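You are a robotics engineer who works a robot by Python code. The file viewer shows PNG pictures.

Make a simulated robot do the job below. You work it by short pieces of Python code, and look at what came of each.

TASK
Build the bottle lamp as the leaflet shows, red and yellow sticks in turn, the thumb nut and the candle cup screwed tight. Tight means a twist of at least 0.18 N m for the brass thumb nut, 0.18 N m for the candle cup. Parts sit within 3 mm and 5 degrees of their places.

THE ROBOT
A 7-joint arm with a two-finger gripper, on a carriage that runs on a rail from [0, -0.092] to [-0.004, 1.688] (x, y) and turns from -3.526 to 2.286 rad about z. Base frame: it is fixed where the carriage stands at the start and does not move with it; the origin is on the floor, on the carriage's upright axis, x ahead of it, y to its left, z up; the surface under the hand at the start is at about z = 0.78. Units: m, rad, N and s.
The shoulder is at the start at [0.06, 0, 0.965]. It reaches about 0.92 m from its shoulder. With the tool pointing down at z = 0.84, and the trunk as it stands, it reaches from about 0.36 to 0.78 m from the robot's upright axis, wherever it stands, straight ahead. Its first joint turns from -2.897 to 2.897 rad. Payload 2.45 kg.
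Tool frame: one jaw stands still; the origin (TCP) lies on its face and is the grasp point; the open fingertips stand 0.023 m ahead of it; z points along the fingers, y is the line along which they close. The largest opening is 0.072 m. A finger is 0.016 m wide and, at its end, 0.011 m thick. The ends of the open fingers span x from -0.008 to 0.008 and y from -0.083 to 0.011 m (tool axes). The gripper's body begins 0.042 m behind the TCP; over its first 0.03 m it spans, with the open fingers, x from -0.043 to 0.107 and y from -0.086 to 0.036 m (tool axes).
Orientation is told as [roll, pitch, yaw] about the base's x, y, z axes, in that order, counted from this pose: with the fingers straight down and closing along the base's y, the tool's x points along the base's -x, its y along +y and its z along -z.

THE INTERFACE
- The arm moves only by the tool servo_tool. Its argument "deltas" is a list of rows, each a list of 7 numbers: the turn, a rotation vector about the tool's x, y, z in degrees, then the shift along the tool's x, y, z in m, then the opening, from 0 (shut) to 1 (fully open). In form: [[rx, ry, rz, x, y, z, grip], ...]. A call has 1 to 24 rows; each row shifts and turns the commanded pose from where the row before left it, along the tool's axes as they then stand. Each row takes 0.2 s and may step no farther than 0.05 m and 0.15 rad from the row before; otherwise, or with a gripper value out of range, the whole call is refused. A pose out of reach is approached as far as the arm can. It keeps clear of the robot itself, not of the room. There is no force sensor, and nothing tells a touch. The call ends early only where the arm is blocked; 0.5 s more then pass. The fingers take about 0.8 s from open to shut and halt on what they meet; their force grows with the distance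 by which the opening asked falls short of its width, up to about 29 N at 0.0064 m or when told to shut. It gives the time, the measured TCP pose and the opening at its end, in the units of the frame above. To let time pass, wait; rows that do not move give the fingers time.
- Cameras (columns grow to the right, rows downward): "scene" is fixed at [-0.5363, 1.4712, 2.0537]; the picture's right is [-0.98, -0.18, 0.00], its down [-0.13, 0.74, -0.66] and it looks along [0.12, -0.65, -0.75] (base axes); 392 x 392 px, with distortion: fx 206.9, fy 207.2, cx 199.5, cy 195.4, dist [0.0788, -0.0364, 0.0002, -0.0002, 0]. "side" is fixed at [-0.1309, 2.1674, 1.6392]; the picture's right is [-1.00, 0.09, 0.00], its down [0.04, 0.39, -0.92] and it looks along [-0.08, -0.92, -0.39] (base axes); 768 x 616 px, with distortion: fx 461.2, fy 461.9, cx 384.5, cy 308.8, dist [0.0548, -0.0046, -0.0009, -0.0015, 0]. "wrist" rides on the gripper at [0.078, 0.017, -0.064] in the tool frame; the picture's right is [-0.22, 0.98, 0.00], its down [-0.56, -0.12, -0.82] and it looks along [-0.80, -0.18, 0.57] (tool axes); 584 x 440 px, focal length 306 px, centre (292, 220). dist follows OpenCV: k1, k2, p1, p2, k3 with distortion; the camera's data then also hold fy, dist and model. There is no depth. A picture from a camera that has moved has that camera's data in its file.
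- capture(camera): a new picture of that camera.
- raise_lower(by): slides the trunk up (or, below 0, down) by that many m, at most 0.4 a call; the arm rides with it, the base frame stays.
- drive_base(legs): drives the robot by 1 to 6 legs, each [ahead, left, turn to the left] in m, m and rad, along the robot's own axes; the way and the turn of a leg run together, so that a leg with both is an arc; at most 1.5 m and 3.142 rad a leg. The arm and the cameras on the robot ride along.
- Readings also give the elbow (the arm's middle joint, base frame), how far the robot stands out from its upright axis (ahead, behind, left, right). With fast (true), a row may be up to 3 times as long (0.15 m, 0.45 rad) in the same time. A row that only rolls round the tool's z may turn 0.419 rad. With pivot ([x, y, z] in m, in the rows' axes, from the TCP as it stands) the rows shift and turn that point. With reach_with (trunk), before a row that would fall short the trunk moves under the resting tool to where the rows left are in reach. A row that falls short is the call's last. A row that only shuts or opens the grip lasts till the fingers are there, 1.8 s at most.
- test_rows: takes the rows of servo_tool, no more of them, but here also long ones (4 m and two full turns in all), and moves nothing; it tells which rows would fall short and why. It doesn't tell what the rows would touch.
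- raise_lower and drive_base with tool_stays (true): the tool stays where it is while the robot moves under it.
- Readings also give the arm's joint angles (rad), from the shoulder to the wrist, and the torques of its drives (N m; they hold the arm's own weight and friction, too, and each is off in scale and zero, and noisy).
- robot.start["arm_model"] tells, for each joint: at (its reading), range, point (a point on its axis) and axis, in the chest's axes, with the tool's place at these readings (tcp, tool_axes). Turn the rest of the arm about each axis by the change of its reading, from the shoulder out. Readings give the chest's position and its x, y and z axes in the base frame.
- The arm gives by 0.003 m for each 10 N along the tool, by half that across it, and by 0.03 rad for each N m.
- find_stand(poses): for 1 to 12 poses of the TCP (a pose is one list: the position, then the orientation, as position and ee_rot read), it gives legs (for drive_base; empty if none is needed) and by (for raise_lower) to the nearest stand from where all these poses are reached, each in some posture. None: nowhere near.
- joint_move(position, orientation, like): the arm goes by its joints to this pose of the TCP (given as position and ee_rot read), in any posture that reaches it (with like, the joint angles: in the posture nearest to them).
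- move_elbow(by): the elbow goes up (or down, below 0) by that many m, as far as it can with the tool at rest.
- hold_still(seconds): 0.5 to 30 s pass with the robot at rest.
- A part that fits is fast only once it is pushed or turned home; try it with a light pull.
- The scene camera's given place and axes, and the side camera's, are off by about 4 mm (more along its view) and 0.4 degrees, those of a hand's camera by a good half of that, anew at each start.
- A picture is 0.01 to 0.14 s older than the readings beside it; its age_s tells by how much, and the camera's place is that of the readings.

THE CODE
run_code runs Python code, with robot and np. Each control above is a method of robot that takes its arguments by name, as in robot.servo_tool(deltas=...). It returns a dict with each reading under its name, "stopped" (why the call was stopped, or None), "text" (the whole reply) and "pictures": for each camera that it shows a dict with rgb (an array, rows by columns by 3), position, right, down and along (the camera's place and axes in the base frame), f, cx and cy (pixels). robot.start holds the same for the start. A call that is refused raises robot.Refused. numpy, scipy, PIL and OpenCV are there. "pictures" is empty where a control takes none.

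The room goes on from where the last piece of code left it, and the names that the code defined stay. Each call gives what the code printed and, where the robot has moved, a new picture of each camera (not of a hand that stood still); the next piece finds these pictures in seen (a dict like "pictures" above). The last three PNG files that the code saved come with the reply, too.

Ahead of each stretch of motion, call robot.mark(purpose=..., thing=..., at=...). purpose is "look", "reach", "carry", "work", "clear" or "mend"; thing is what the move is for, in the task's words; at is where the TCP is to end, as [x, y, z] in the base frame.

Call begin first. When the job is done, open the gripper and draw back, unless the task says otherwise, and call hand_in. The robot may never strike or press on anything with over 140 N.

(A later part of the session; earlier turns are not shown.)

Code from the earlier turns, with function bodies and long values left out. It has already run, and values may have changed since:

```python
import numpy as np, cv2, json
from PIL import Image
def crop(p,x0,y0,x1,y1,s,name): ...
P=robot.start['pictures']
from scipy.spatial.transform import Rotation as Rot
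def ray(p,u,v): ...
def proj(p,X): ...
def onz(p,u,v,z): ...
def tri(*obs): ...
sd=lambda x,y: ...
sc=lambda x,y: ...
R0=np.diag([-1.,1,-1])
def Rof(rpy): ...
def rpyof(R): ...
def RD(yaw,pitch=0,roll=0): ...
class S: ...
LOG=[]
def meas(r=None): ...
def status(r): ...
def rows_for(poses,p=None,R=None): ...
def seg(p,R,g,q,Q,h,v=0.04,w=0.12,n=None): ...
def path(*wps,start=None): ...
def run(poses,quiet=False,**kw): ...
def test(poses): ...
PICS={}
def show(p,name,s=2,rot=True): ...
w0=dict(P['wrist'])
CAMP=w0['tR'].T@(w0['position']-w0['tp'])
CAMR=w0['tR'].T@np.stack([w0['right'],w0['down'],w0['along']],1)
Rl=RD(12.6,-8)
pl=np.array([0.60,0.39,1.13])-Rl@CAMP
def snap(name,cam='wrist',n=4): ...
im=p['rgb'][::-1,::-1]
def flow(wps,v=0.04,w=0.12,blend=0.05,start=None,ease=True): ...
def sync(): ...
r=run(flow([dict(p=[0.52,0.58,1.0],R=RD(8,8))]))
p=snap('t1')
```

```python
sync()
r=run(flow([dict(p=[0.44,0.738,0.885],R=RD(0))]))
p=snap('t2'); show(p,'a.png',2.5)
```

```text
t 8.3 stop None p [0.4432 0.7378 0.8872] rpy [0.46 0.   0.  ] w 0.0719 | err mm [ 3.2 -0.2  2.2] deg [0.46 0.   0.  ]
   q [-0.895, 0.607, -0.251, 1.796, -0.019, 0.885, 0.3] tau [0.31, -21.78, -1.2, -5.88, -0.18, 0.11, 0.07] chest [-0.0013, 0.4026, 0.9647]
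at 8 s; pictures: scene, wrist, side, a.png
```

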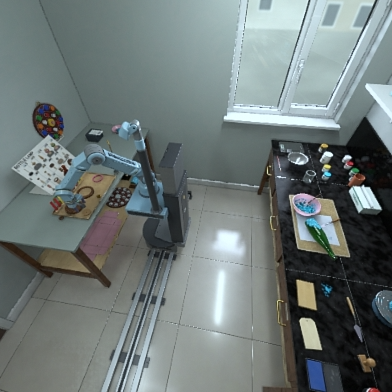

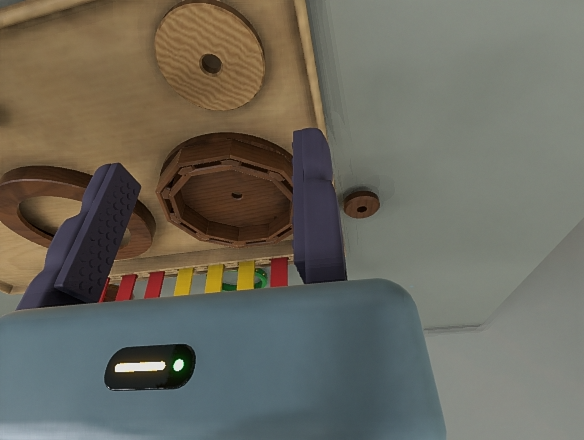

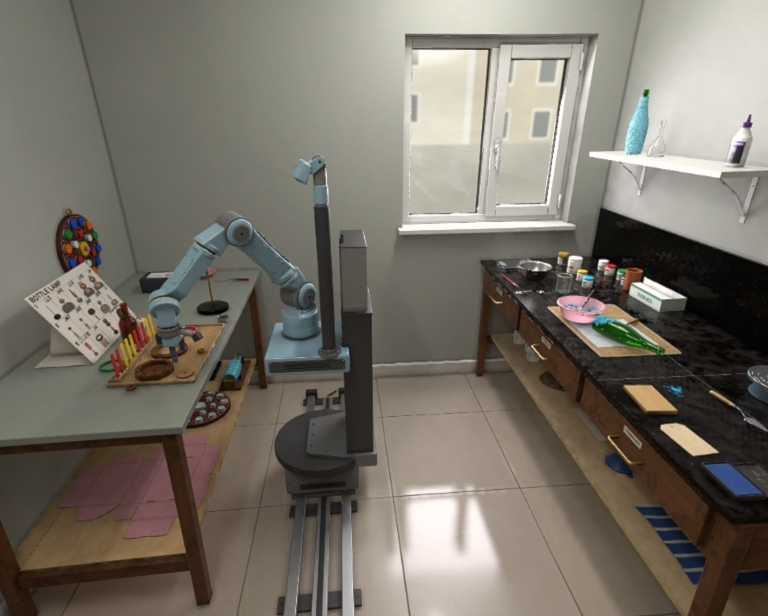

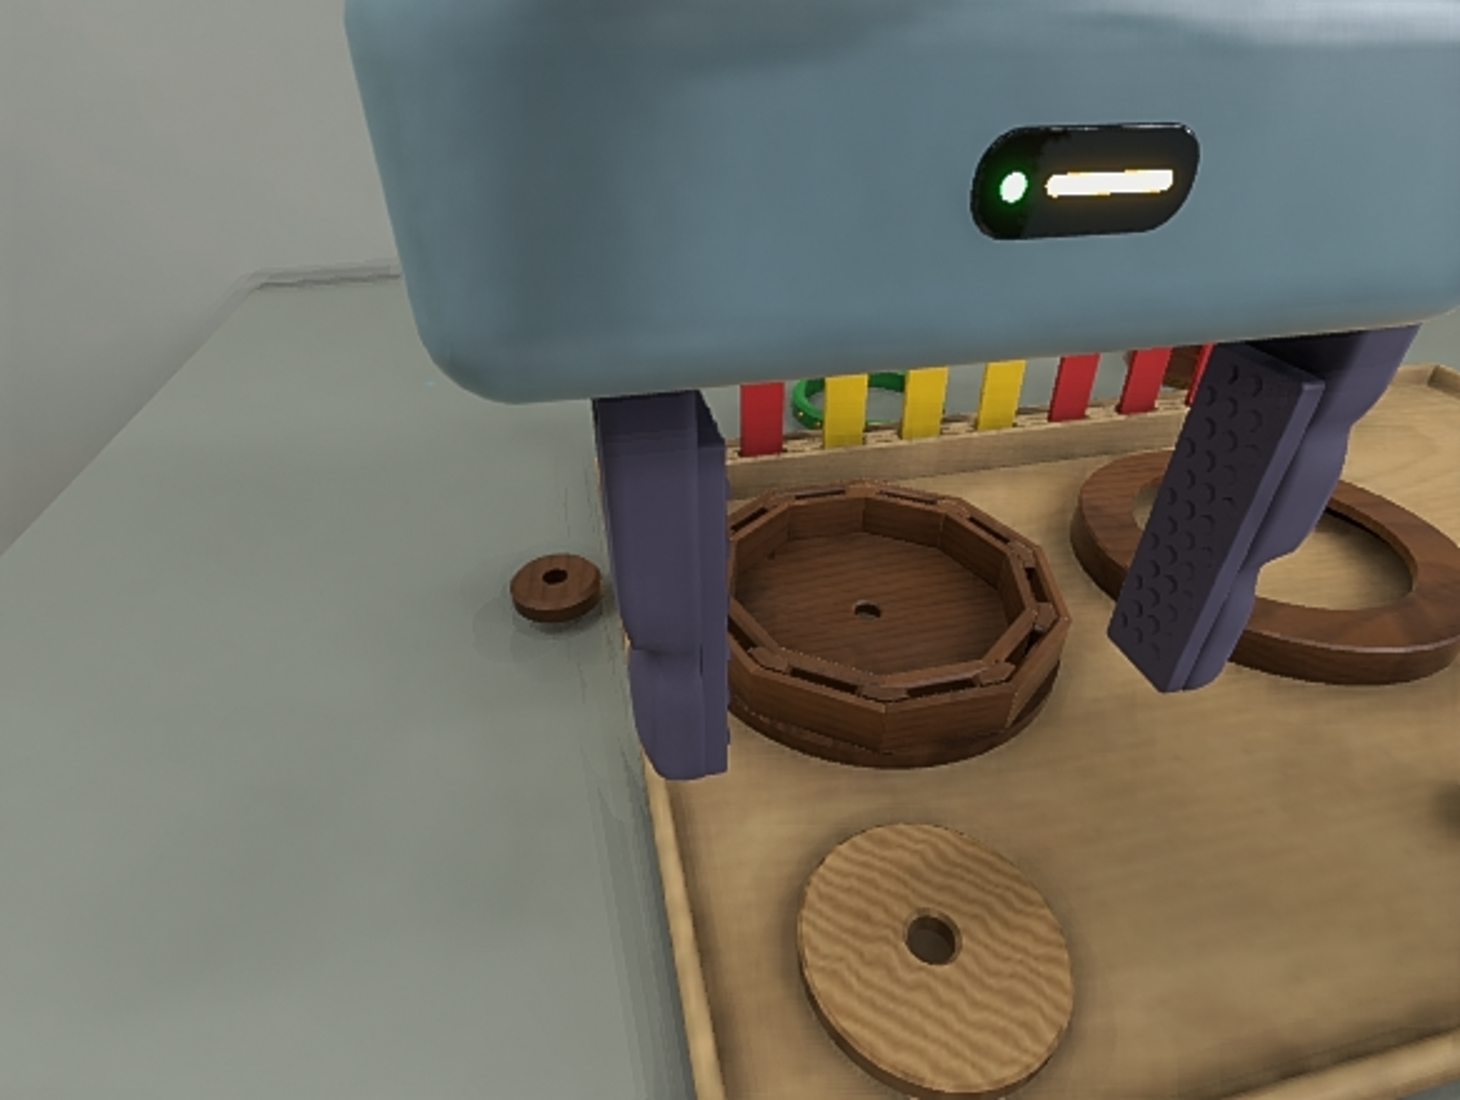

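```python
from scipy.optimize import least_squares
from scipy.ndimage import map_coordinates, gaussian_filter
from PIL import ImageDraw
CAMP0=np.array([0.0791,0.0183,-0.0644]); CAMR0=Rot.from_matrix(np.array([[-0.2176,-0.5599,-0.7995],[0.976,-0.1247,-0.1782],[0.,-0.8191,0.5736]])).as_matrix()
for k,p in PICS.items():
    Rc=np.stack([p['right'],p['down'],p['along']],1); print(k,p['tR'].T@(p['position']-p['tp']),np.degrees(Rot.from_matrix(p['tR'].T@Rc@CAMR0.T).as_rotvec()))
CAL=np.zeros(7)  # dpos(3) drot(3) df
FLIP=np.diag([-1.,-1,1])
def toolpose(p):
    Rc=Rot.from_matrix(np.stack([p['right'],p['down'],p['along']],1)).as_matrix()
    return p['tp'],Rc@CAMR0.T
def cam(p,cal=None,tool=False,dp=None):
    """upright (180 deg turned) picture's camera; continuous pixel coords"""
    if isinstance(p,str): p=PICS[p]
    cal=CAL if cal is None else cal
    tp,tR=(np.zeros(3),np.eye(3)) if tool else toolpose(p)
    if dp is None and not tool: dp=p.get('dp')
    if dp is not None and not tool: tp=tp+dp[:3]; tR=Rot.from_rotvec(dp[3:]).as_matrix()@tR
    Rc=tR@Rot.from_rotvec(cal[3:6]).as_matrix()@CAMR0@FLIP
    return dict(position=tp+tR@(CAMP0+cal[:3]),right=Rc[:,0],down=Rc[:,1],along=Rc[:,2],f=306.3+cal[6],cx=292.,cy=220.)
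def img(p):
    if isinstance(p,str): p=PICS[p]
    return p['rgb'][::-1,::-1]
def view(p,box,s,name,pts=(),lines=(),grid=10,gain=1.0,gamma=1.0):
    x0,y0,x1,y1=map(int,box); a=img(p) if not isinstance(p,np.ndarray) else p
    a=np.clip(255*((a/255.)*gain)**gamma,0,255).astype(np.uint8)
    im=Image.fromarray(a).crop((x0,y0,x1,y1)).resize((int((x1-x0)*s),int((y1-y0)*s)),Image.BICUBIC); d=ImageDraw.Draw(im)
    T=lambda q:((q[0]-x0)*s,(q[1]-y0)*s)
    if grid:
        for x in range(-(-x0//grid)*grid,x1,grid): d.line([T((x,y0)),(T((x,y0))[0],8)],fill='white'); d.text((T((x,y0))[0]+2,8),str(x),fill='cyan')
        for y in range(-(-y0//grid)*grid,y1,grid): d.line([T((x0,y)),(8,T((x0,y))[1])],fill='white'); d.text((10,T((x0,y))[1]-5),str(y),fill='cyan')
    cols=['cyan','lime','magenta','yellow','white','orange']
    for i,l in enumerate(lines): d.line([T(q) for q in l],fill=cols[i%6],width=1)
    for i,g in enumerate(pts):
        for q in np.atleast_2d(g):
            x,y=T(q); d.ellipse([x-1.5,y-1.5,x+1.5,y+1.5],fill=cols[i%6])
    if name: im.save(name)
    return im
def circ(c,r,n=72,a0=0,a1=360,R=None):
    a=np.radians(np.linspace(a0,a1,n+1)); L=np.stack([r*np.cos(a),r*np.sin(a),0*a],1)
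    return np.array(c)+(L if R is None else L@R.T)
ct=cam('t2',tool=True)
def fing(y0,y1): 
    return [proj(ct,[[x,y0,z] for x,z in [(.008,-.02),(.008,.023),(-.008,.023),(-.008,-.02)]]),proj(ct,[[.008,y0,.023],[.008,y1,.023],[.008,y1,-0.02]])]
view('t2',(230,150,330,330),7,'a.png',lines=fing(0,.011),gain=1.6)
view('t2',(430,120,584,290),7,'b.png',lines=fing(-.0719,-.083),gain=1.6)
c1,c2=cam('t1'),cam('t2')
for n,a,b in [('washer',(186,873),(555,577)),('dish',(451,968),(867,609))]:
    print(n,tri((c1,a[0]/2.5,a[1]/2.5),(c2,b[0]/2.5,b[1]/2.5)))
```

```text
w0 [ 0.079   0.0184 -0.0645] [ 0.0773 -0.1044  0.04  ]
leaf1 [ 0.0791  0.0183 -0.0643] [ 0.0017 -0.0006 -0.0009]
t1 [ 0.0789  0.0172 -0.0645] [ 0.0232  0.0329 -0.0131]
t2 [ 0.0796  0.0196 -0.0643] [-0.0183 -0.0259  0.0252]
washer (array([0.5861, 0.7696, 0.7901]), [0.0006, 0.0006])
dish (array([0.5482, 0.6684, 0.7873]), [0.0004, 0.0004])
at 8 s; pictures: a.png, b.png
```

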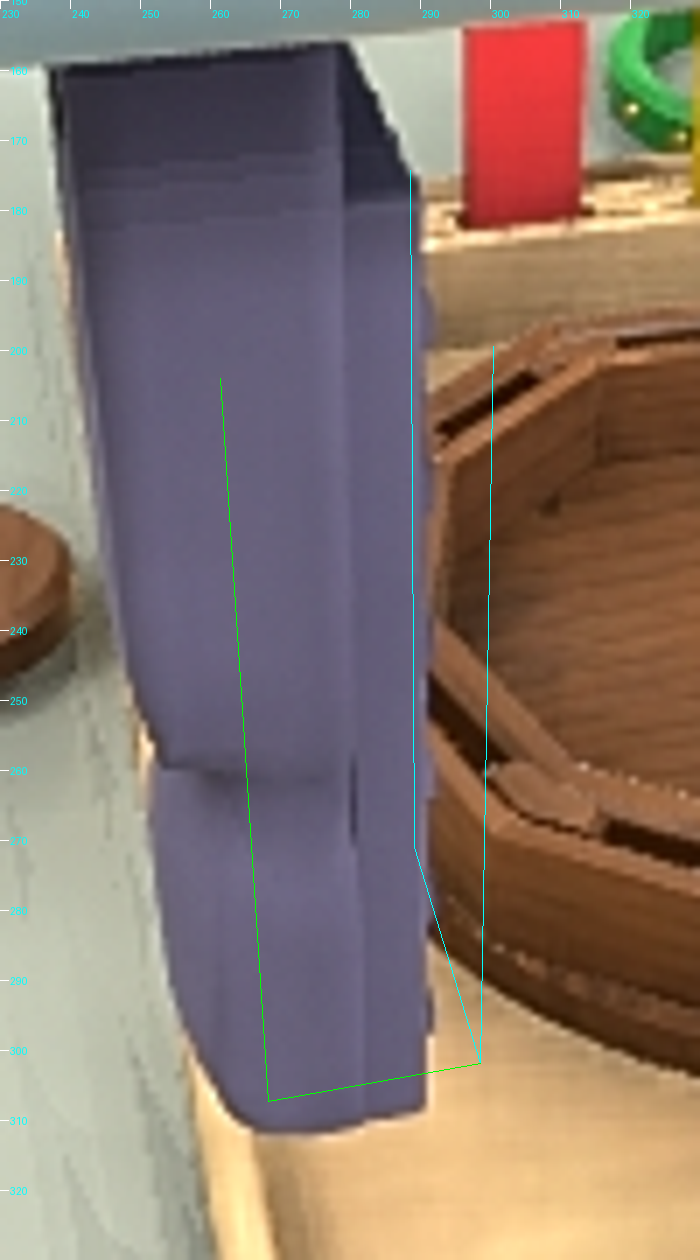

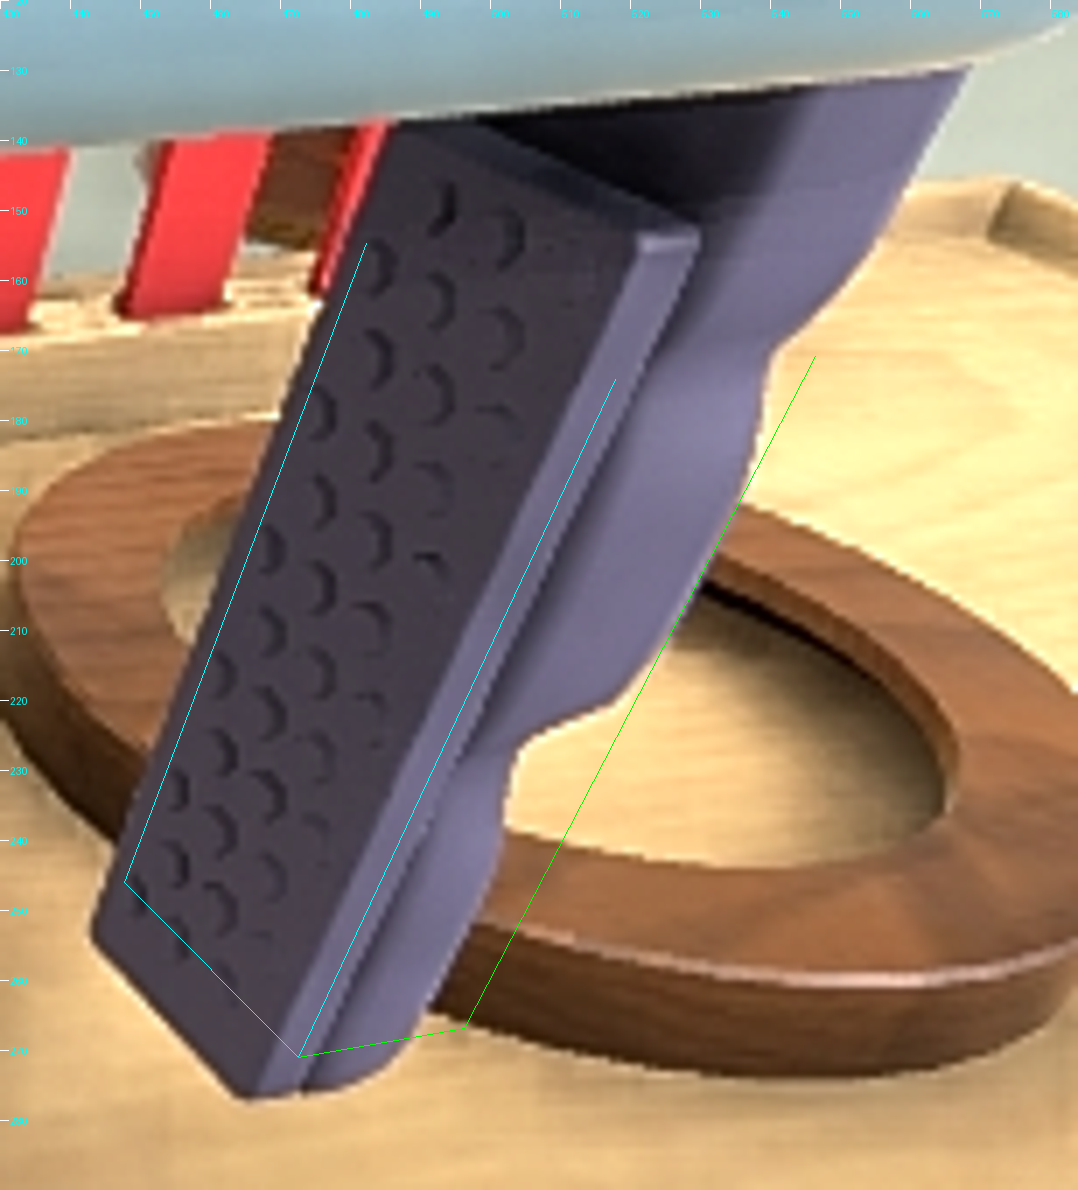

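```python
r=robot.capture(camera='wrist'); print(r.keys()); print(r['text'])
def toolpose(p):
    Rc=Rot.from_matrix(np.stack([p['right'],p['down'],p['along']],1)).as_matrix(); tR=Rc@CAMR0.T
    return p['position']-tR@CAMP0,tR
for k,p in PICS.items(): print(k,toolpose(p)[0],p['tp'])
view('leaf1',(120,330,520,440),3.5,'a.png',grid=20)
view('t1',(100,130,540,310),3.2,'b.png',grid=20)
view('w0',(0,30,140,300),4,'c.png',grid=20)
```

```text
dict_keys(['stopped', 'text', 'taken', 'pictures'])
taken
w0 [ 0.4665 -0.069   1.0273] [ 0.4663 -0.0689  1.027 ]
leaf1 [0.6866 0.3949 1.077 ] [0.6866 0.3949 1.0771]
t1 [0.5176 0.5804 0.9992] [0.5173 0.5814 0.9992]
t2 [0.4427 0.7391 0.8872] [0.4432 0.7378 0.8872]
at 8 s; pictures: a.png, b.png, c.png
```

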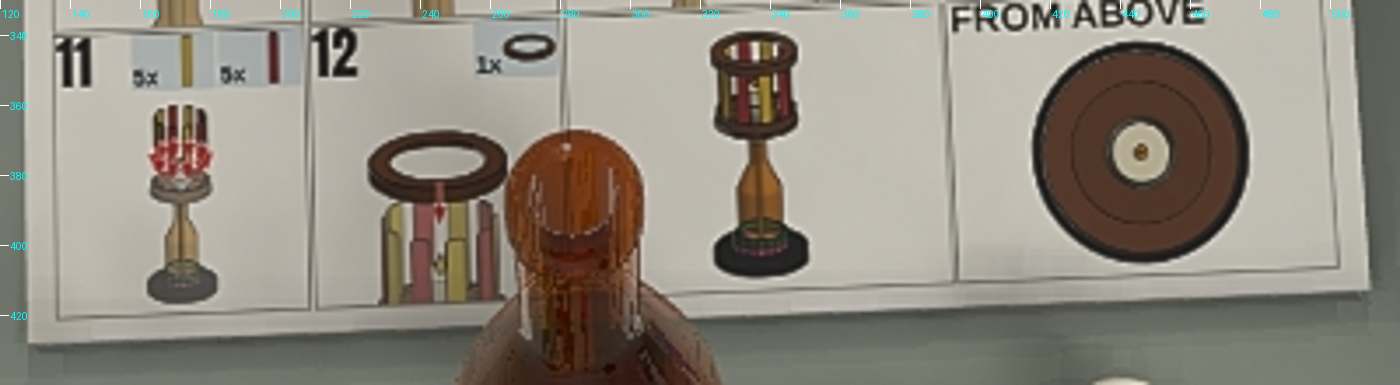

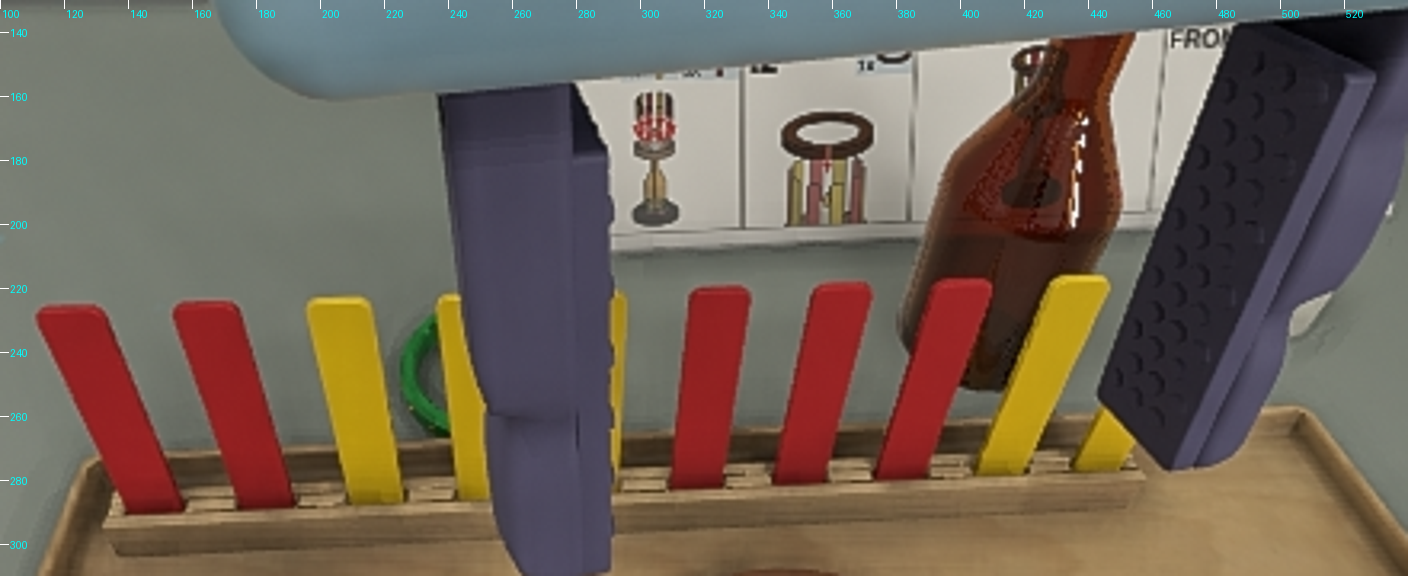

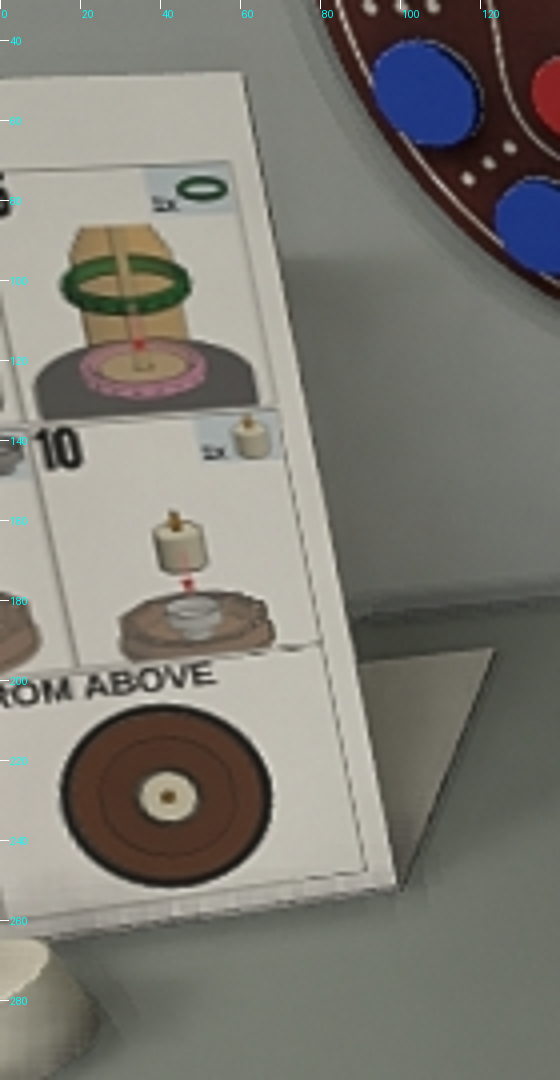

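```python
def lin(a): return (a/255.)
def edges(a,pts,nrm,k=2.5,sig=0.7,tang=1.0,pol=0,wts=None):
    """sub-pixel strongest edge along normals; continuous px coords"""
    a=a.astype(float)
    if wts is not None: a=(a@np.array(wts,float))[...,None]
    t=np.arange(-k-2,k+2.01,0.1); tg=np.stack([-nrm[:,1],nrm[:,0]],1); prof=0
    for o in (-tang,0,tang):
        Q=pts[:,None,:]+t[None,:,None]*nrm[:,None,:]+o*tg[:,None,:]-.5
        prof=prof+np.stack([map_coordinates(a[...,c],[Q[...,1],Q[...,0]],order=1,mode='nearest') for c in range(a.shape[2])],-1)/3
    from scipy.ndimage import gaussian_filter1d
    g=gaussian_filter1d(prof,sig/0.1,axis=1,order=1)*10
    m=np.linalg.norm(g,axis=2) if pol==0 else pol*g.mean(2)
    m[:,np.abs(t)>k]=-1e9
    i=m.argmax(1); ok=(np.abs(t[i])<k-.15)&(pts[:,0]>2)&(pts[:,0]<a.shape[1]-2)&(pts[:,1]>2)&(pts[:,1]<a.shape[0]-2)
    return pts+t[i][:,None]*nrm,m[np.arange(len(i)),i],ok
def lineedge(p,a,b,n=15,**kw):
    a,b=np.array(a,float),np.array(b,float); pts=a+(b-a)*np.linspace(0,1,n)[:,None]; d=(b-a)/np.linalg.norm(b-a)
    e,m,ok=edges(img(p),pts,np.tile([-d[1],d[0]],(n,1)),**kw); return e[ok]
def ldist(c,A,B,e):
    a,b=proj(c,A),proj(c,B); d=(b-a)/np.linalg.norm(b-a); return (e-a)@np.array([-d[1],d[0]])
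FE=dict(mL=lineedge('leaf1',(445,248),(480,152),k=2),mT=lineedge('t2',(445.5,256.5),(463,274.5),k=2),mR=lineedge('t2',(468,272),(519,158),k=1.5,pol=1),
        fR=lineedge('leaf1',(290.8,305),(289.7,182),n=40,k=2),fT=lineedge('t2',(282,310),(289,308.7),n=5,k=2))
view('t2',(260,130,560,330),4.5,'a.png',pts=list(FE.values()),gain=1.5)
def fres(cal,hw=.008,zt=.023,w=.0719):
    c=cam('t2',cal,tool=True)
    return dict(mL=ldist(c,[-hw,-w,zt],[-hw,-w,0],FE['mL']),mT=ldist(c,[-hw,-w,zt],[hw,-w,zt],FE['mT']),mR=ldist(c,[hw,-w,zt],[hw,-w,0],FE['mR']),
      fR=ldist(c,[hw,0,zt],[hw,0,0],FE['fR']),fT=ldist(c,[hw,0,zt],[hw,.003,zt],FE['fT']))
def f(x):
    d=fres(np.r_[x,0]); return np.r_[np.concatenate([v/np.sqrt(len(v))/.15 for v in d.values()]),x[:3]/.0025,x[3:]/np.radians(.3)]
s=least_squares(f,np.zeros(6),x_scale=1e-3); print(s.x[:3]*1000,np.degrees(s.x[3:]),s.cost)
for k,v in fres(np.r_[s.x,0]).items(): print(k,v.round(1))
print(np.sqrt(np.diag(np.linalg.inv(s.jac.T@s.jac)))*np.r_[[1000]*3,[57.3]*3])
```

```text
[ 0.4833 -3.8156 -3.5385] [-0.1654  0.0288 -0.7924] 20.495182186706316
mL [ 0.3  0.2  0.4  0.3  0.5 -0.2  0.6  0.6  0.4  0.7  0.7  0.7  0.6  0.6  0.8]
mT [ 0.1  0.  -0.   0.  -0.   0.  -0.  -0.1 -0.  -0.1 -0.1 -0.1 -0.1 -0.1 -0.1]
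mR [-0.4 -0.6 -0.4 -0.5 -0.4 -0.6 -0.4 -0.3 -0.5 -0.3 -0.4 -0.3 -0.3 -0.2 -0.4]
fR [-0.6 -0.5 -0.4  0.6  0.3 -0.4 -0.4 -0.4  0.6  0.5 -0.3 -0.3 -0.3  0.1  0.8  0.3 -0.4 -0.4 -0.3 -0.1  0.9  0.7 -0.2 -0.3 -0.2 -0.2  0.6  0.4 -0.2 -0.5 -0.2
 -0.3 -0.1  0.1 -0.4 -0.5 -0.4]
fT [-0.2  0.  -0.  -0.1  0.1]
[0.275  0.2463 0.5255 0.1332 0.1895 0.1254]
at 8 s; pictures: a.png
```

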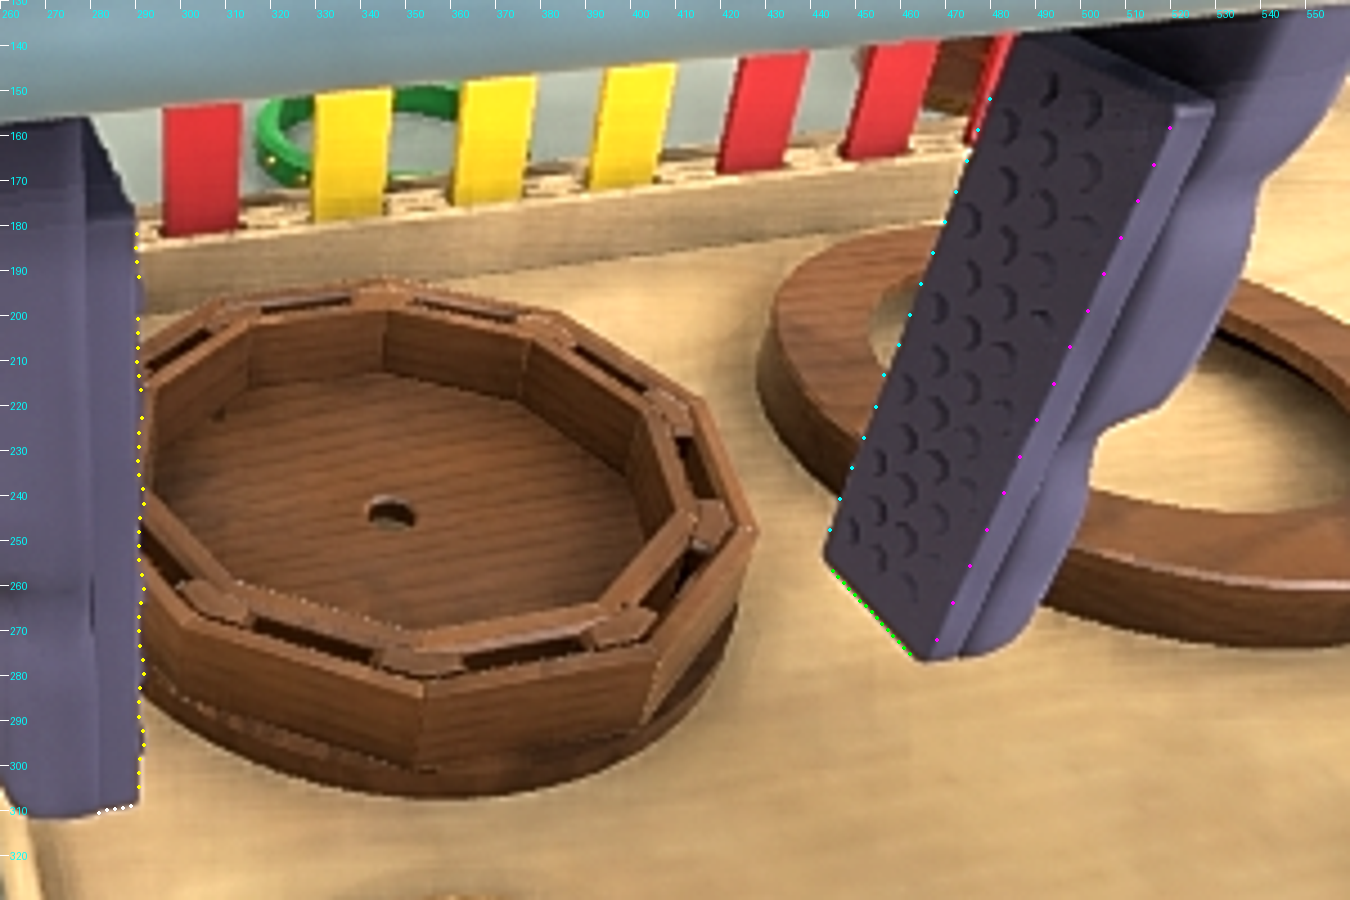

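```python
def Hplane(ca,cb,X0,n):
    n=np.array(n,float); n/=np.linalg.norm(n); uv=np.array([[200,250],[400,250],[400,350],[200,350.]]); X=[]
    for u,v in uv:
        o,d=ray(ca,u,v); X.append(o+d*((np.array(X0)-o)@n)/(d@n))
    return cv2.getPerspectiveTransform(np.float32(uv-.5),np.float32(proj(cb,X)-.5))
def gmask(w=.072):
    m=np.ones((440,584),np.uint8)
    cv2.fillPoly(m,[np.array([[130,0],[160,150],[195,168],[584,135],[584,0]]),np.array([[230,150],[248,300],[262,318],[297,314],[297,150]])],0)
    ct=cam('t2',tool=True); pts=proj(ct,[[x,y,z] for x in(-.011,.011) for y in(-w+.003,-w-.016) for z in(-.045,.027)])
    cv2.fillConvexPoly(m,cv2.convexHull(np.int32(pts)),0); return m
def gray(p): return img(p).astype(np.float32).mean(2)
def match(a,b,X0,n,polyA=None,h=7,srch=7,nmax=60,thr=.9,mind=9):
    ca,cb=cam(a),cam(b); H=Hplane(ca,cb,X0,n); A=gray(a); 
    B=cv2.warpPerspective(gray(b),H,(584,440),flags=cv2.INTER_CUBIC|cv2.WARP_INVERSE_MAP)
    mb=cv2.warpPerspective(gmask(PICS[b]['w']),H,(584,440),flags=cv2.INTER_NEAREST|cv2.WARP_INVERSE_MAP)
    m=gmask(PICS[a]['w'])&mb
    m=cv2.erode(m,np.ones((2*h+3,2*h+3),np.uint8),borderValue=0)
    if polyA is not None:
        mm=np.zeros_like(m); cv2.fillPoly(mm,[np.int32(q) for q in polyA],1); m&=mm
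    A=gaussian_filter(A,.7);B=gaussian_filter(B,.7)
    F=cv2.goodFeaturesToTrack(A,nmax,.01,mind,mask=m,blockSize=2*h-3); out=[]
    if F is None: return out
    for x,y in F.reshape(-1,2).astype(int):
        k=h+srch
        if x-k<0 or y-k<0 or x+k+1>584 or y+k+1>440: continue
        T=A[y-h:y+h+1,x-h:x+h+1]; c=cv2.matchTemplate(B[y-k:y+k+1,x-k:x+k+1],T,cv2.TM_CCOEFF_NORMED)
        j,i=np.unravel_index(c.argmax(),c.shape)
        if c[j,i]<thr or min(i,j)==0 or max(i,j)==2*srch: continue
        g=np.array([c[j,i+1]-c[j,i-1],c[j+1,i]-c[j-1,i]])/2; xy=(c[j+1,i+1]+c[j-1,i-1]-c[j+1,i-1]-c[j-1,i+1])/4
        Hs=np.array([[c[j,i+1]+c[j,i-1]-2*c[j,i],xy],[xy,c[j+1,i]+c[j-1,i]-2*c[j,i]]])
        if np.linalg.eigvalsh(Hs).max()>-.015: continue
        d=-np.linalg.solve(Hs,g)
        if np.abs(d).max()>1: continue
        q=H@np.array([x+i-srch+d[0],y+j-srch+d[1],1]); out.append((a,np.array([x+.5,y+.5]),b,q[:2]/q[2]+.5))
    return out
CAL[:6]=[0.0005,-0.003,-0.003,0,0,0]
print(tri((cam('leaf1'),446,373.4),(cam('w0'),42,229)),tri((cam('leaf1'),511.4,412.6),(cam('w0'),99.7,252)),tri((cam('leaf1'),244.6,376.6),(cam('t1'),358.1,170.9)),tri((cam('leaf1'),172,411.7),(cam('t1'),304.7,196.3)))
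XL=tri((cam('leaf1'),244.6,376.6),(cam('t1'),358.1,170.9))[0]; nL=[-.866,0,.5]
M1=match('w0','leaf1',XL,nL,[[[0,60],[55,60],[92,250],[0,255]]],srch=9); M2=match('t1','leaf1',XL,nL,[[[295,150],[385,145],[380,205],[295,208]]],h=6,mind=6)
M3=match('t1','t2',[0,0,.787],[0,0,1],[[[125,360],[200,335],[235,370],[200,439],[125,439]]],thr=.8,mind=7)
M4=match('t1','t2',[0,0,.803],[0,0,1],[[[95,385],[170,312],[215,315],[255,365],[240,430],[228,370],[200,332],[160,335],[115,390],[115,439],[95,439]]],thr=.85,h=5,mind=7)
M5=match('t1','t2',[0,0,.790],[0,0,1],[[[65,340],[85,340],[85,358],[65,358]]],thr=.85,h=6,nmax=1)
MATCH=M1+M2+M3+M4+M5
print(len(M1),len(M2),len(M3),len(M4),len(M5))
def epi(ca,ua,cb,ub):
    o1,d1=ray(ca,*ua);o2,d2=ray(cb,*ub); n=np.cross(d1,d2); nn=np.linalg.norm(n); n/=nn
    t1=np.cross(o2-o1,d2)@n/nn; t2=np.cross(o2-o1,d1)@n/nn
    return (o2-o1)@n/np.hypot(t1,t2)*306, (o1+t1*d1+o2+t2*d2)/2
for M in (M1,M2,M3,M4,M5):
    print(np.array([epi(cam(a),ua,cam(b),ub)[0] for a,ua,b,ub in M]).round(1))
for M in (M3,M4,M5): print(np.array([epi(cam(a),ua,cam(b),ub)[1][2] for a,ua,b,ub in M]))
```

```text
(array([0.8224, 0.2288, 0.8231]), [0.0014, 0.0014]) (array([0.802 , 0.158 , 0.7828]), [0.0008, 0.0008]) (array([0.8166, 0.4514, 0.8284]), [0.0002, 0.0002]) (array([0.7973, 0.5307, 0.7985]), [0.0004, 0.0004])
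Traceback (most recent call last):
  File "code10", line 40, in <module>
    M1=match('w0','leaf1',XL,nL,[[[0,60],[55,60],[92,250],[0,255]]],srch=9); M2=match('t1','leaf1',XL,nL,[[[295,150],[385,145],[380,205],[295,208]]],h=6,mind=6)
  File "code10", line 17, in match
    m=gmask(PICS[a]['w'])&mb
            ~~~~~~~^^^^^
KeyError: 'w'
at 8 s; pictures: none, as the robot has not moved
```

```python
PICS['w0']['w']=.0719
M1=match('w0','leaf1',[0.8224, 0.2288, 0.8231],nL,[[[0,60],[55,60],[92,250],[0,255]]],srch=9); M2=match('t1','leaf1',XL,nL,[[[295,150],[385,145],[380,205],[295,208]]],h=6,mind=6)
M3=match('t1','t2',[0,0,.785],[0,0,1],[[[125,360],[200,335],[235,370],[200,439],[125,439]]],thr=.8,mind=7)
M4=match('t1','t2',[0,0,.801],[0,0,1],[[[95,385],[170,312],[215,315],[255,365],[240,430],[228,370],[200,332],[160,335],[115,390],[115,439],[95,439]]],thr=.85,h=5,mind=7)
M5=match('t1','t2',[0,0,.788],[0,0,1],[[[65,340],[85,340],[85,358],[65,358]]],thr=.85,h=6,nmax=1)
MATCH=M1+M2+M3+M4+M5
print(len(M1),len(M2),len(M3),len(M4),len(M5))
def epi(ca,ua,cb,ub):
    o1,d1=ray(ca,*ua);o2,d2=ray(cb,*ub); n=np.cross(d1,d2); nn=np.linalg.norm(n); n/=nn
    t1=np.cross(o2-o1,d2)@n/nn; t2=np.cross(o2-o1,d1)@n/nn
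    return (o2-o1)@n/np.hypot(t1,t2)*306, (o1+t1*d1+o2+t2*d2)/2
for M in (M1,M2,M3,M4,M5):
    print(np.array([epi(cam(a),ua,cam(b),ub)[0] for a,ua,b,ub in M]).round(1))
for M in (M3,M4,M5): print(np.array([epi(cam(a),ua,cam(b),ub)[1][2] for a,ua,b,ub in M]))
names=['w0','leaf1','t1','t2']
def f(x):
    cal=np.r_[x[:6],0]; hw,rec,zt=x[6:9]; dps=x[9:].reshape(-1,6); C={n:cam(n,cal,dp=d) for n,d in zip(names,dps)}
    c=cam('t2',cal,tool=True); w=.0719+rec
    d=[ldist(c,[-hw,-w,zt],[-hw,-w,0],FE['mL']),ldist(c,[-hw,-w,zt],[hw,-w,zt],FE['mT']),ldist(c,[hw,-w,zt],[hw,-w,0],FE['mR']),ldist(c,[hw,rec,zt],[hw,rec,0],FE['fR'])+.3*np.sign(1),ldist(c,[hw,rec,zt],[hw,.003,zt],FE['fT'])]
    return np.r_[np.concatenate([v/np.sqrt(len(v))/.2 for v in d]),x[:3]/.0025,x[3:6]/np.radians(.3),(hw-.008)/.0004,(rec-.0002)/.0003,(zt-.023)/.0005,(dps[:,:3]/.0004).ravel(),(dps[:,3:]/.0015).ravel(),
       [epi(C[a],ua,C[b],ub)[0]/.3 for a,ua,b,ub in MATCH]]
s=least_squares(f,np.r_[CAL[:6],.008,0,.023,np.zeros(24)],x_scale=1e-3,loss='soft_l1'); print(s.x[:3]*1000,np.degrees(s.x[3:6]),s.x[6:9]*1000,s.cost); print(s.x[9:].reshape(-1,6)*1000)
print(np.sqrt(np.diag(np.linalg.inv(s.jac.T@s.jac)))[:9]*np.r_[[1000]*3,[57.3]*3,[1000]*3])
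```

```text
13 10 2 8 1
[1.1 1.  1.  1.1 1.  0.8 1.3 1.  1.  0.9 1.2 1.3 0.7]
[0.7 0.6 0.8 0.8 0.8 0.7 0.8 1.1 0.8 0.8]
[-1.1 -0.8]
[-0.6  0.1 -1.1 -1.2 -0.3 -1.1 -0.5  3.5]
[-1.1]
[0.7871 0.7873]
[0.8034 0.8024 0.8026 0.8021 0.8037 0.8034 0.8036 0.8044]
[0.7905]
[-0.0294 -2.9114 -3.5253] [-0.0429  0.0881 -0.3362] [ 7.7524  0.1586 23.064 ] 27.072911088168414
[[-0.0235  0.0115 -0.0039  0.0924  0.1003  0.1004]
 [ 0.0766  0.0412  0.0488  0.102  -0.3867  0.1434]
 [ 0.1418  0.2874  0.2603  3.331  -0.5125 -0.708 ]
 [-0.2092 -0.4088 -0.3483 -0.3981  0.9259 -0.4016]]
[0.6557 0.4903 1.0109 0.1407 0.2005 0.1314 0.0864 0.2801 0.5017]
at 8 s; pictures: none, as the robot has not moved
```

```python
CAL[:6]=s.x[:6]
def fitc(x0,curves,ks=(4,2.5,1.5,1.5),prior=None,minm=2,verbose=True,mask=True,fs=.4):
    """curves(x)-> list of (pic, camera, pts3D, opts)"""
    x=np.array(x0,float)
    for k in ks:
        obs=[]
        for (p,c,X,o) in curves(x):
            o=dict(o); uv=proj(c,X); t=np.gradient(uv,axis=0); t/=np.linalg.norm(t,axis=1)[:,None]+1e-12; n=np.stack([-t[:,1],t[:,0]],1)
            mk=o.pop('mask',mask); mm=o.pop('minm',minm); ex=o.pop('ex',()); kk=min(k,o.pop('kmax',99))
            e,m,ok=edges(img(p),uv,n,k=kk,**o); ok&=m>mm
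            if mk:
                g=gmask(PICS[p]['w']); ii=np.clip(e.astype(int),0,[583,439]); ok&=g[ii[:,1],ii[:,0]]>0
            for (a0,b0,a1,b1) in ex: ok&=~((uv[:,0]>a0)&(uv[:,0]<a1)&(uv[:,1]>b0)&(uv[:,1]<b1))
            obs.append((e,n,ok))
        def f(x):
            r=[(((proj(c,X)-e)*n).sum(1))[ok] for (p,c,X,o),(e,n,ok) in zip(curves(x),obs)]
            return np.concatenate(r+([np.atleast_1d(prior(x))] if prior else []))
        s=least_squares(f,x,x_scale=1e-3,loss='cauchy',f_scale=fs); x=s.x
    fitc.obs=obs; fitc.cur=curves(x)
    if verbose:
        sd=np.sqrt(np.diag(np.linalg.pinv(s.jac.T@s.jac)))*.3
        print('fit',(x*1000).round(2),'sd',(sd*1000).round(2),'n',[int(o[2].sum()) for o in obs],'med',np.median(np.abs(s.fun)).round(2))
    return x
def showfit(p,box,s,name,extra=(),**kw):
    L=[proj(c,X) for (q,c,X,o) in fitc.cur if q==p]; E=[e[ok] for (q,c,X,o),(e,n,ok) in zip(fitc.cur,fitc.obs) if q==p]
    return view(p,box,s,name,lines=L+list(extra),pts=E,**kw)
c1,c2=cam('t1'),cam('t2')
print(tri((c1,451/2.5,968/2.5),(c2,867/2.5,609/2.5)), onz(c2,933/2.5,937/2.5,.788), onz(c2,890/2.5,766/2.5,.782))
# ring: top outer/inner in two views, bottom outer near side
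def cv(x):
    cx,cy,z,ro,ri,zb=x
    return [('t1',c1,circ([cx,cy,z],ro,60,-130,130),{}),('t1',c1,circ([cx,cy,z],ri,30,100,260),{}),('t2',c2,circ([cx,cy,z],ro,40,-20,100),{}),('t2',c2,circ([cx,cy,z],ri,30,130,230),{}),('t2',c2,circ([cx,cy,zb],ro,40,90,200),{})]
print(onz(c1,890/2.5,945/2.5,.796),onz(c1,711/2.5,930/2.5,.796),onz(c1,763/2.5,930/2.5,.796))
q=onz(c1,890/2.5,938/2.5,.796)
xr=fitc([q[0],q[1],.796,.058,.04,.782],cv,ks=(6,4,2.5,1.5))
showfit('t1',(270,295,450,440),5,'a.png'); showfit('t2',(410,160,584,290),5,'b.png')
q=onz(c2,933/2.5,937/2.5,.788)
def cv(x):
    cx,cy,z,ro,ri=x
    return [('t2',c2,circ([cx,cy,z],ro,80),{}),('t2',c2,circ([cx,cy,z],ri,30),{}),('t2',c2,circ([cx,cy,xr[5]],ro,20,130,200),{})]
xd=fitc([q[0],q[1],.788,.027,.0045],cv)
showfit('t2',(305,320,445,440),7,'c.png')
```

```text
(array([0.5497, 0.6666, 0.7883]), [0.001, 0.001]) [0.4412 0.6928 0.788 ] [0.4916 0.6819 0.782 ]
[0.5447 0.5136 0.796 ] [0.5534 0.5758 0.796 ] [0.5523 0.5575 0.796 ]
fit [549.33 513.21 797.78  63.75  44.67 783.3 ] sd [0.13 0.08 0.15 0.07 0.12 0.21] n [56, 28, 19, 17, 20] med 0.23
fit [442.81 691.73 783.16  29.89   5.51] sd [0.06 0.05 0.13 0.04 0.05] n [73, 31, 21] med 0.19
at 8 s; pictures: a.png, b.png, c.png
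```

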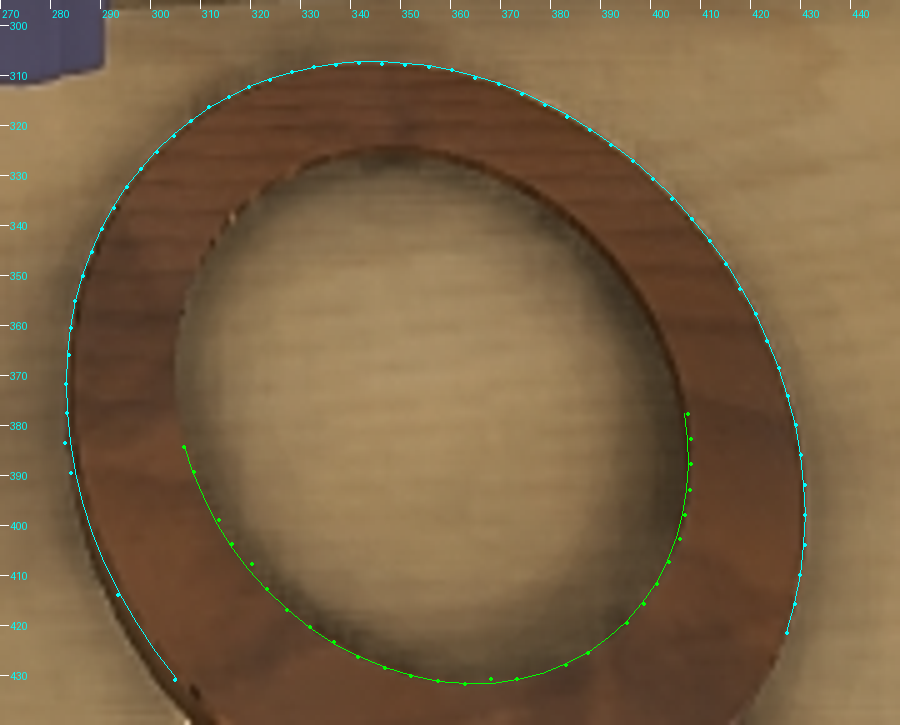

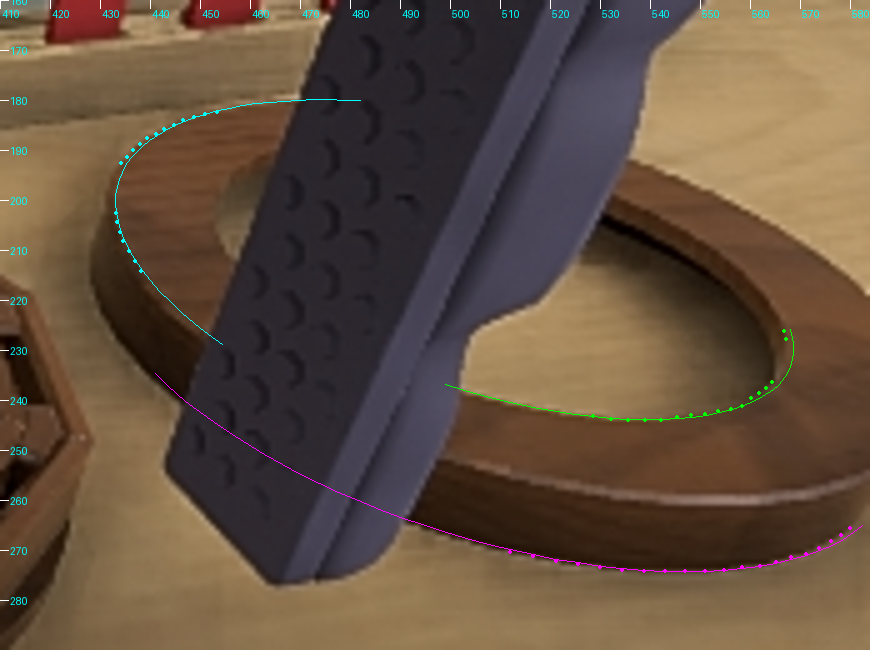

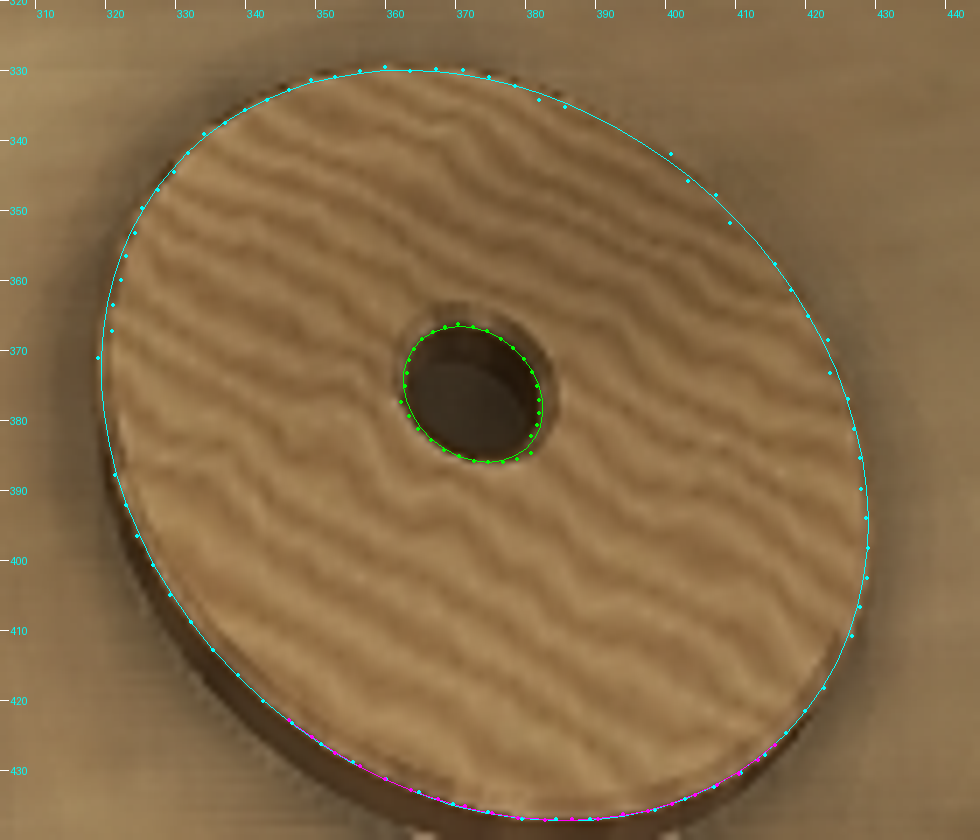

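```python
q=onz(c2,372.5,376,.7915)
def cv(x):
    cx,cy,z,ro=x
    return [('t2',c2,circ([cx,cy,z],ro,80),{}),('t2',c2,circ([cx,cy,.7835],ro,20,90,150),dict(kmax=2.5))]
xd=fitc([q[0],q[1],.7915,.0284],cv,ks=(2.5,1.5,1.5))
showfit('t2',(305,320,445,440),7,'c.png',extra=[proj(c2,circ(xd[:3],.0052)),proj(c2,circ([xd[0],xd[1],.7835],.0052))])
print(onz(c2,655/2.5,800/2.5,.792),onz(c2,690/2.5,1000/2.5,.792))
```

```text
fit [439.99 693.96 789.33  28.82] sd [0.07 0.05 0.15 0.04] n [73, 19] med 0.19
[0.4871 0.748  0.792 ] [0.438  0.7475 0.792 ]
at 8 s; pictures: c.png
```

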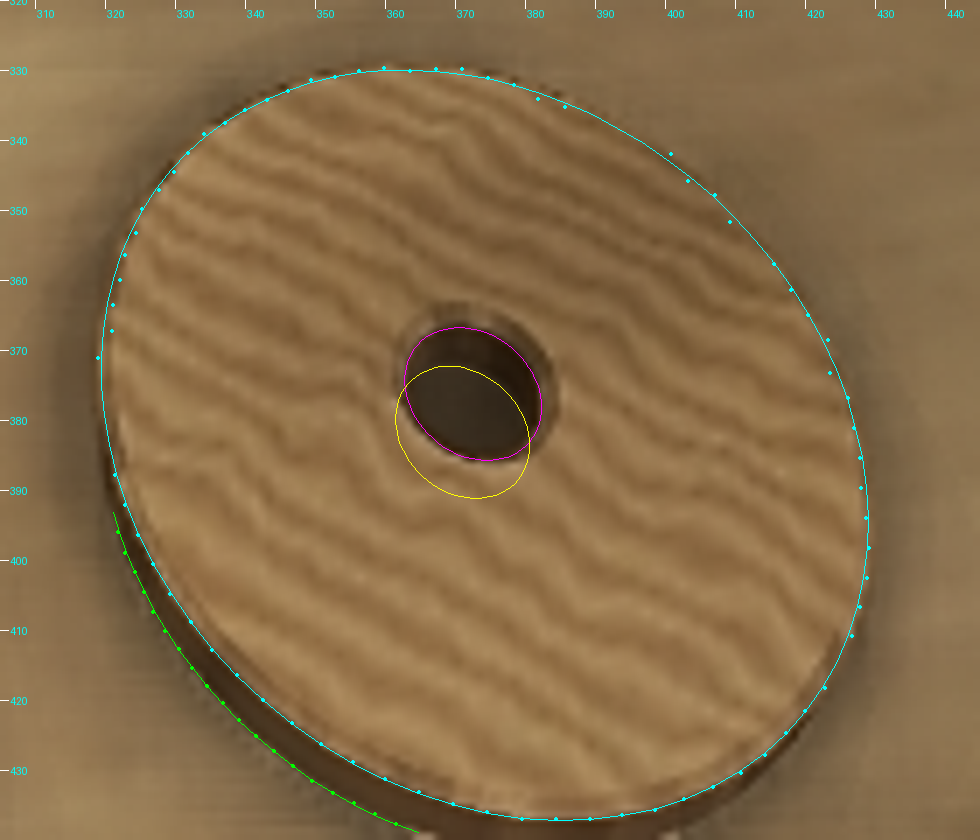

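```python
import time
def now():
    prev=None
    for i in range(12):
        p=robot.capture(camera='wrist')['pictures']['wrist']
        if prev is not None and np.allclose(prev['position'],p['position'],atol=1e-5) and np.allclose(prev['along'],p['along'],atol=1e-5): break
        prev=p
    return toolpose(p)
def sync(): S.p,S.R=now()
S.cp=None
def run(poses,quiet=False,**kw):
    r=None
    if S.cp is None: S.cp,S.cR=S.p.copy(),S.R.copy()
    for i in range(0,len(poses),24):
        ch=poses[i:i+24]; rows=rows_for(ch)
        r=robot.servo_tool(deltas=rows,**kw); S.last=r
        for w in rows: S.cp=S.cp+S.cR@np.array(w[3:6]); S.cR=S.cR@Rot.from_rotvec(np.radians(w[:3])).as_matrix()
        S.p,S.R,S.g=np.array(ch[-1][0],float),ch[-1][1],ch[-1][2]
        if r['stopped']: print('STOPPED',r['text']); break
    if not quiet: status(r)
    return r
def status(r):
    p,R=now(); S.m=(p,R)
    rv=lambda A,B:np.degrees(Rot.from_matrix(A@B.T).as_rotvec()).round(2)
    LOG.append(dict(t=r['time'],p=p,R=R,cp=S.cp.copy(),cR=S.cR.copy(),q=r['joint angles'],tau=r['joint torques']))
    print('t',r['time'],'stop',r['stopped'],'p',p,'rpy',np.degrees(rpyof(R)).round(2),'w',r['gripper_width'],'| err',((p-S.p)*1000).round(1),rv(R,S.R),'| vs accumulated',((p-S.cp)*1000).round(1),rv(R,S.cR))
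    print('   q',r['joint angles'],'tau',r['joint torques'],'chest z',r['chest position'][2])
def snap(name,cam='wrist',n=4):
    if cam=='wrist': now()
    acc=0
    for i in range(n):
        p=robot.capture(camera=cam)['pictures'][cam]; acc=acc+p['rgb'].astype(float)
    p=dict(p); p['rgb']=np.clip(acc/n+.5,0,255).astype(np.uint8); p['w']=S.last['gripper_width']; p['q']=S.last['joint angles']; PICS[name]=p
    return p
sync()
robot.mark(purpose='reach',thing='tan disc',at=[0.44,0.7255,0.8085])
r=run(flow([dict(p=[0.440,0.726,0.84],R=RD(0)),dict(p=[0.440,0.7255,0.8090])],v=.025,blend=.015))
p=snap('d1'); view('d1',(200,120,584,400),3.5,'a.png',lines=[proj(cam('d1'),circ(xd[:3],xd[3]))],grid=20)
```

```text
t 9.7 stop None p [0.4398 0.7229 0.8152] rpy [-1.43 -0.59  0.04] w 0.0716 | err [-0.2 -2.6  6.2] [-1.43 -0.59  0.03] | vs accumulated [-0.2 -2.6  6.2] [-1.43 -0.59  0.03]
   q [-0.874, 0.723, -0.232, 1.866, 0.054, 0.684, 0.328] tau [0.98, -15.54, 0.05, -2.36, 0.27, 0.15, 0.08] chest z 0.9662
at 10 s; pictures: scene, wrist, side, a.png
```

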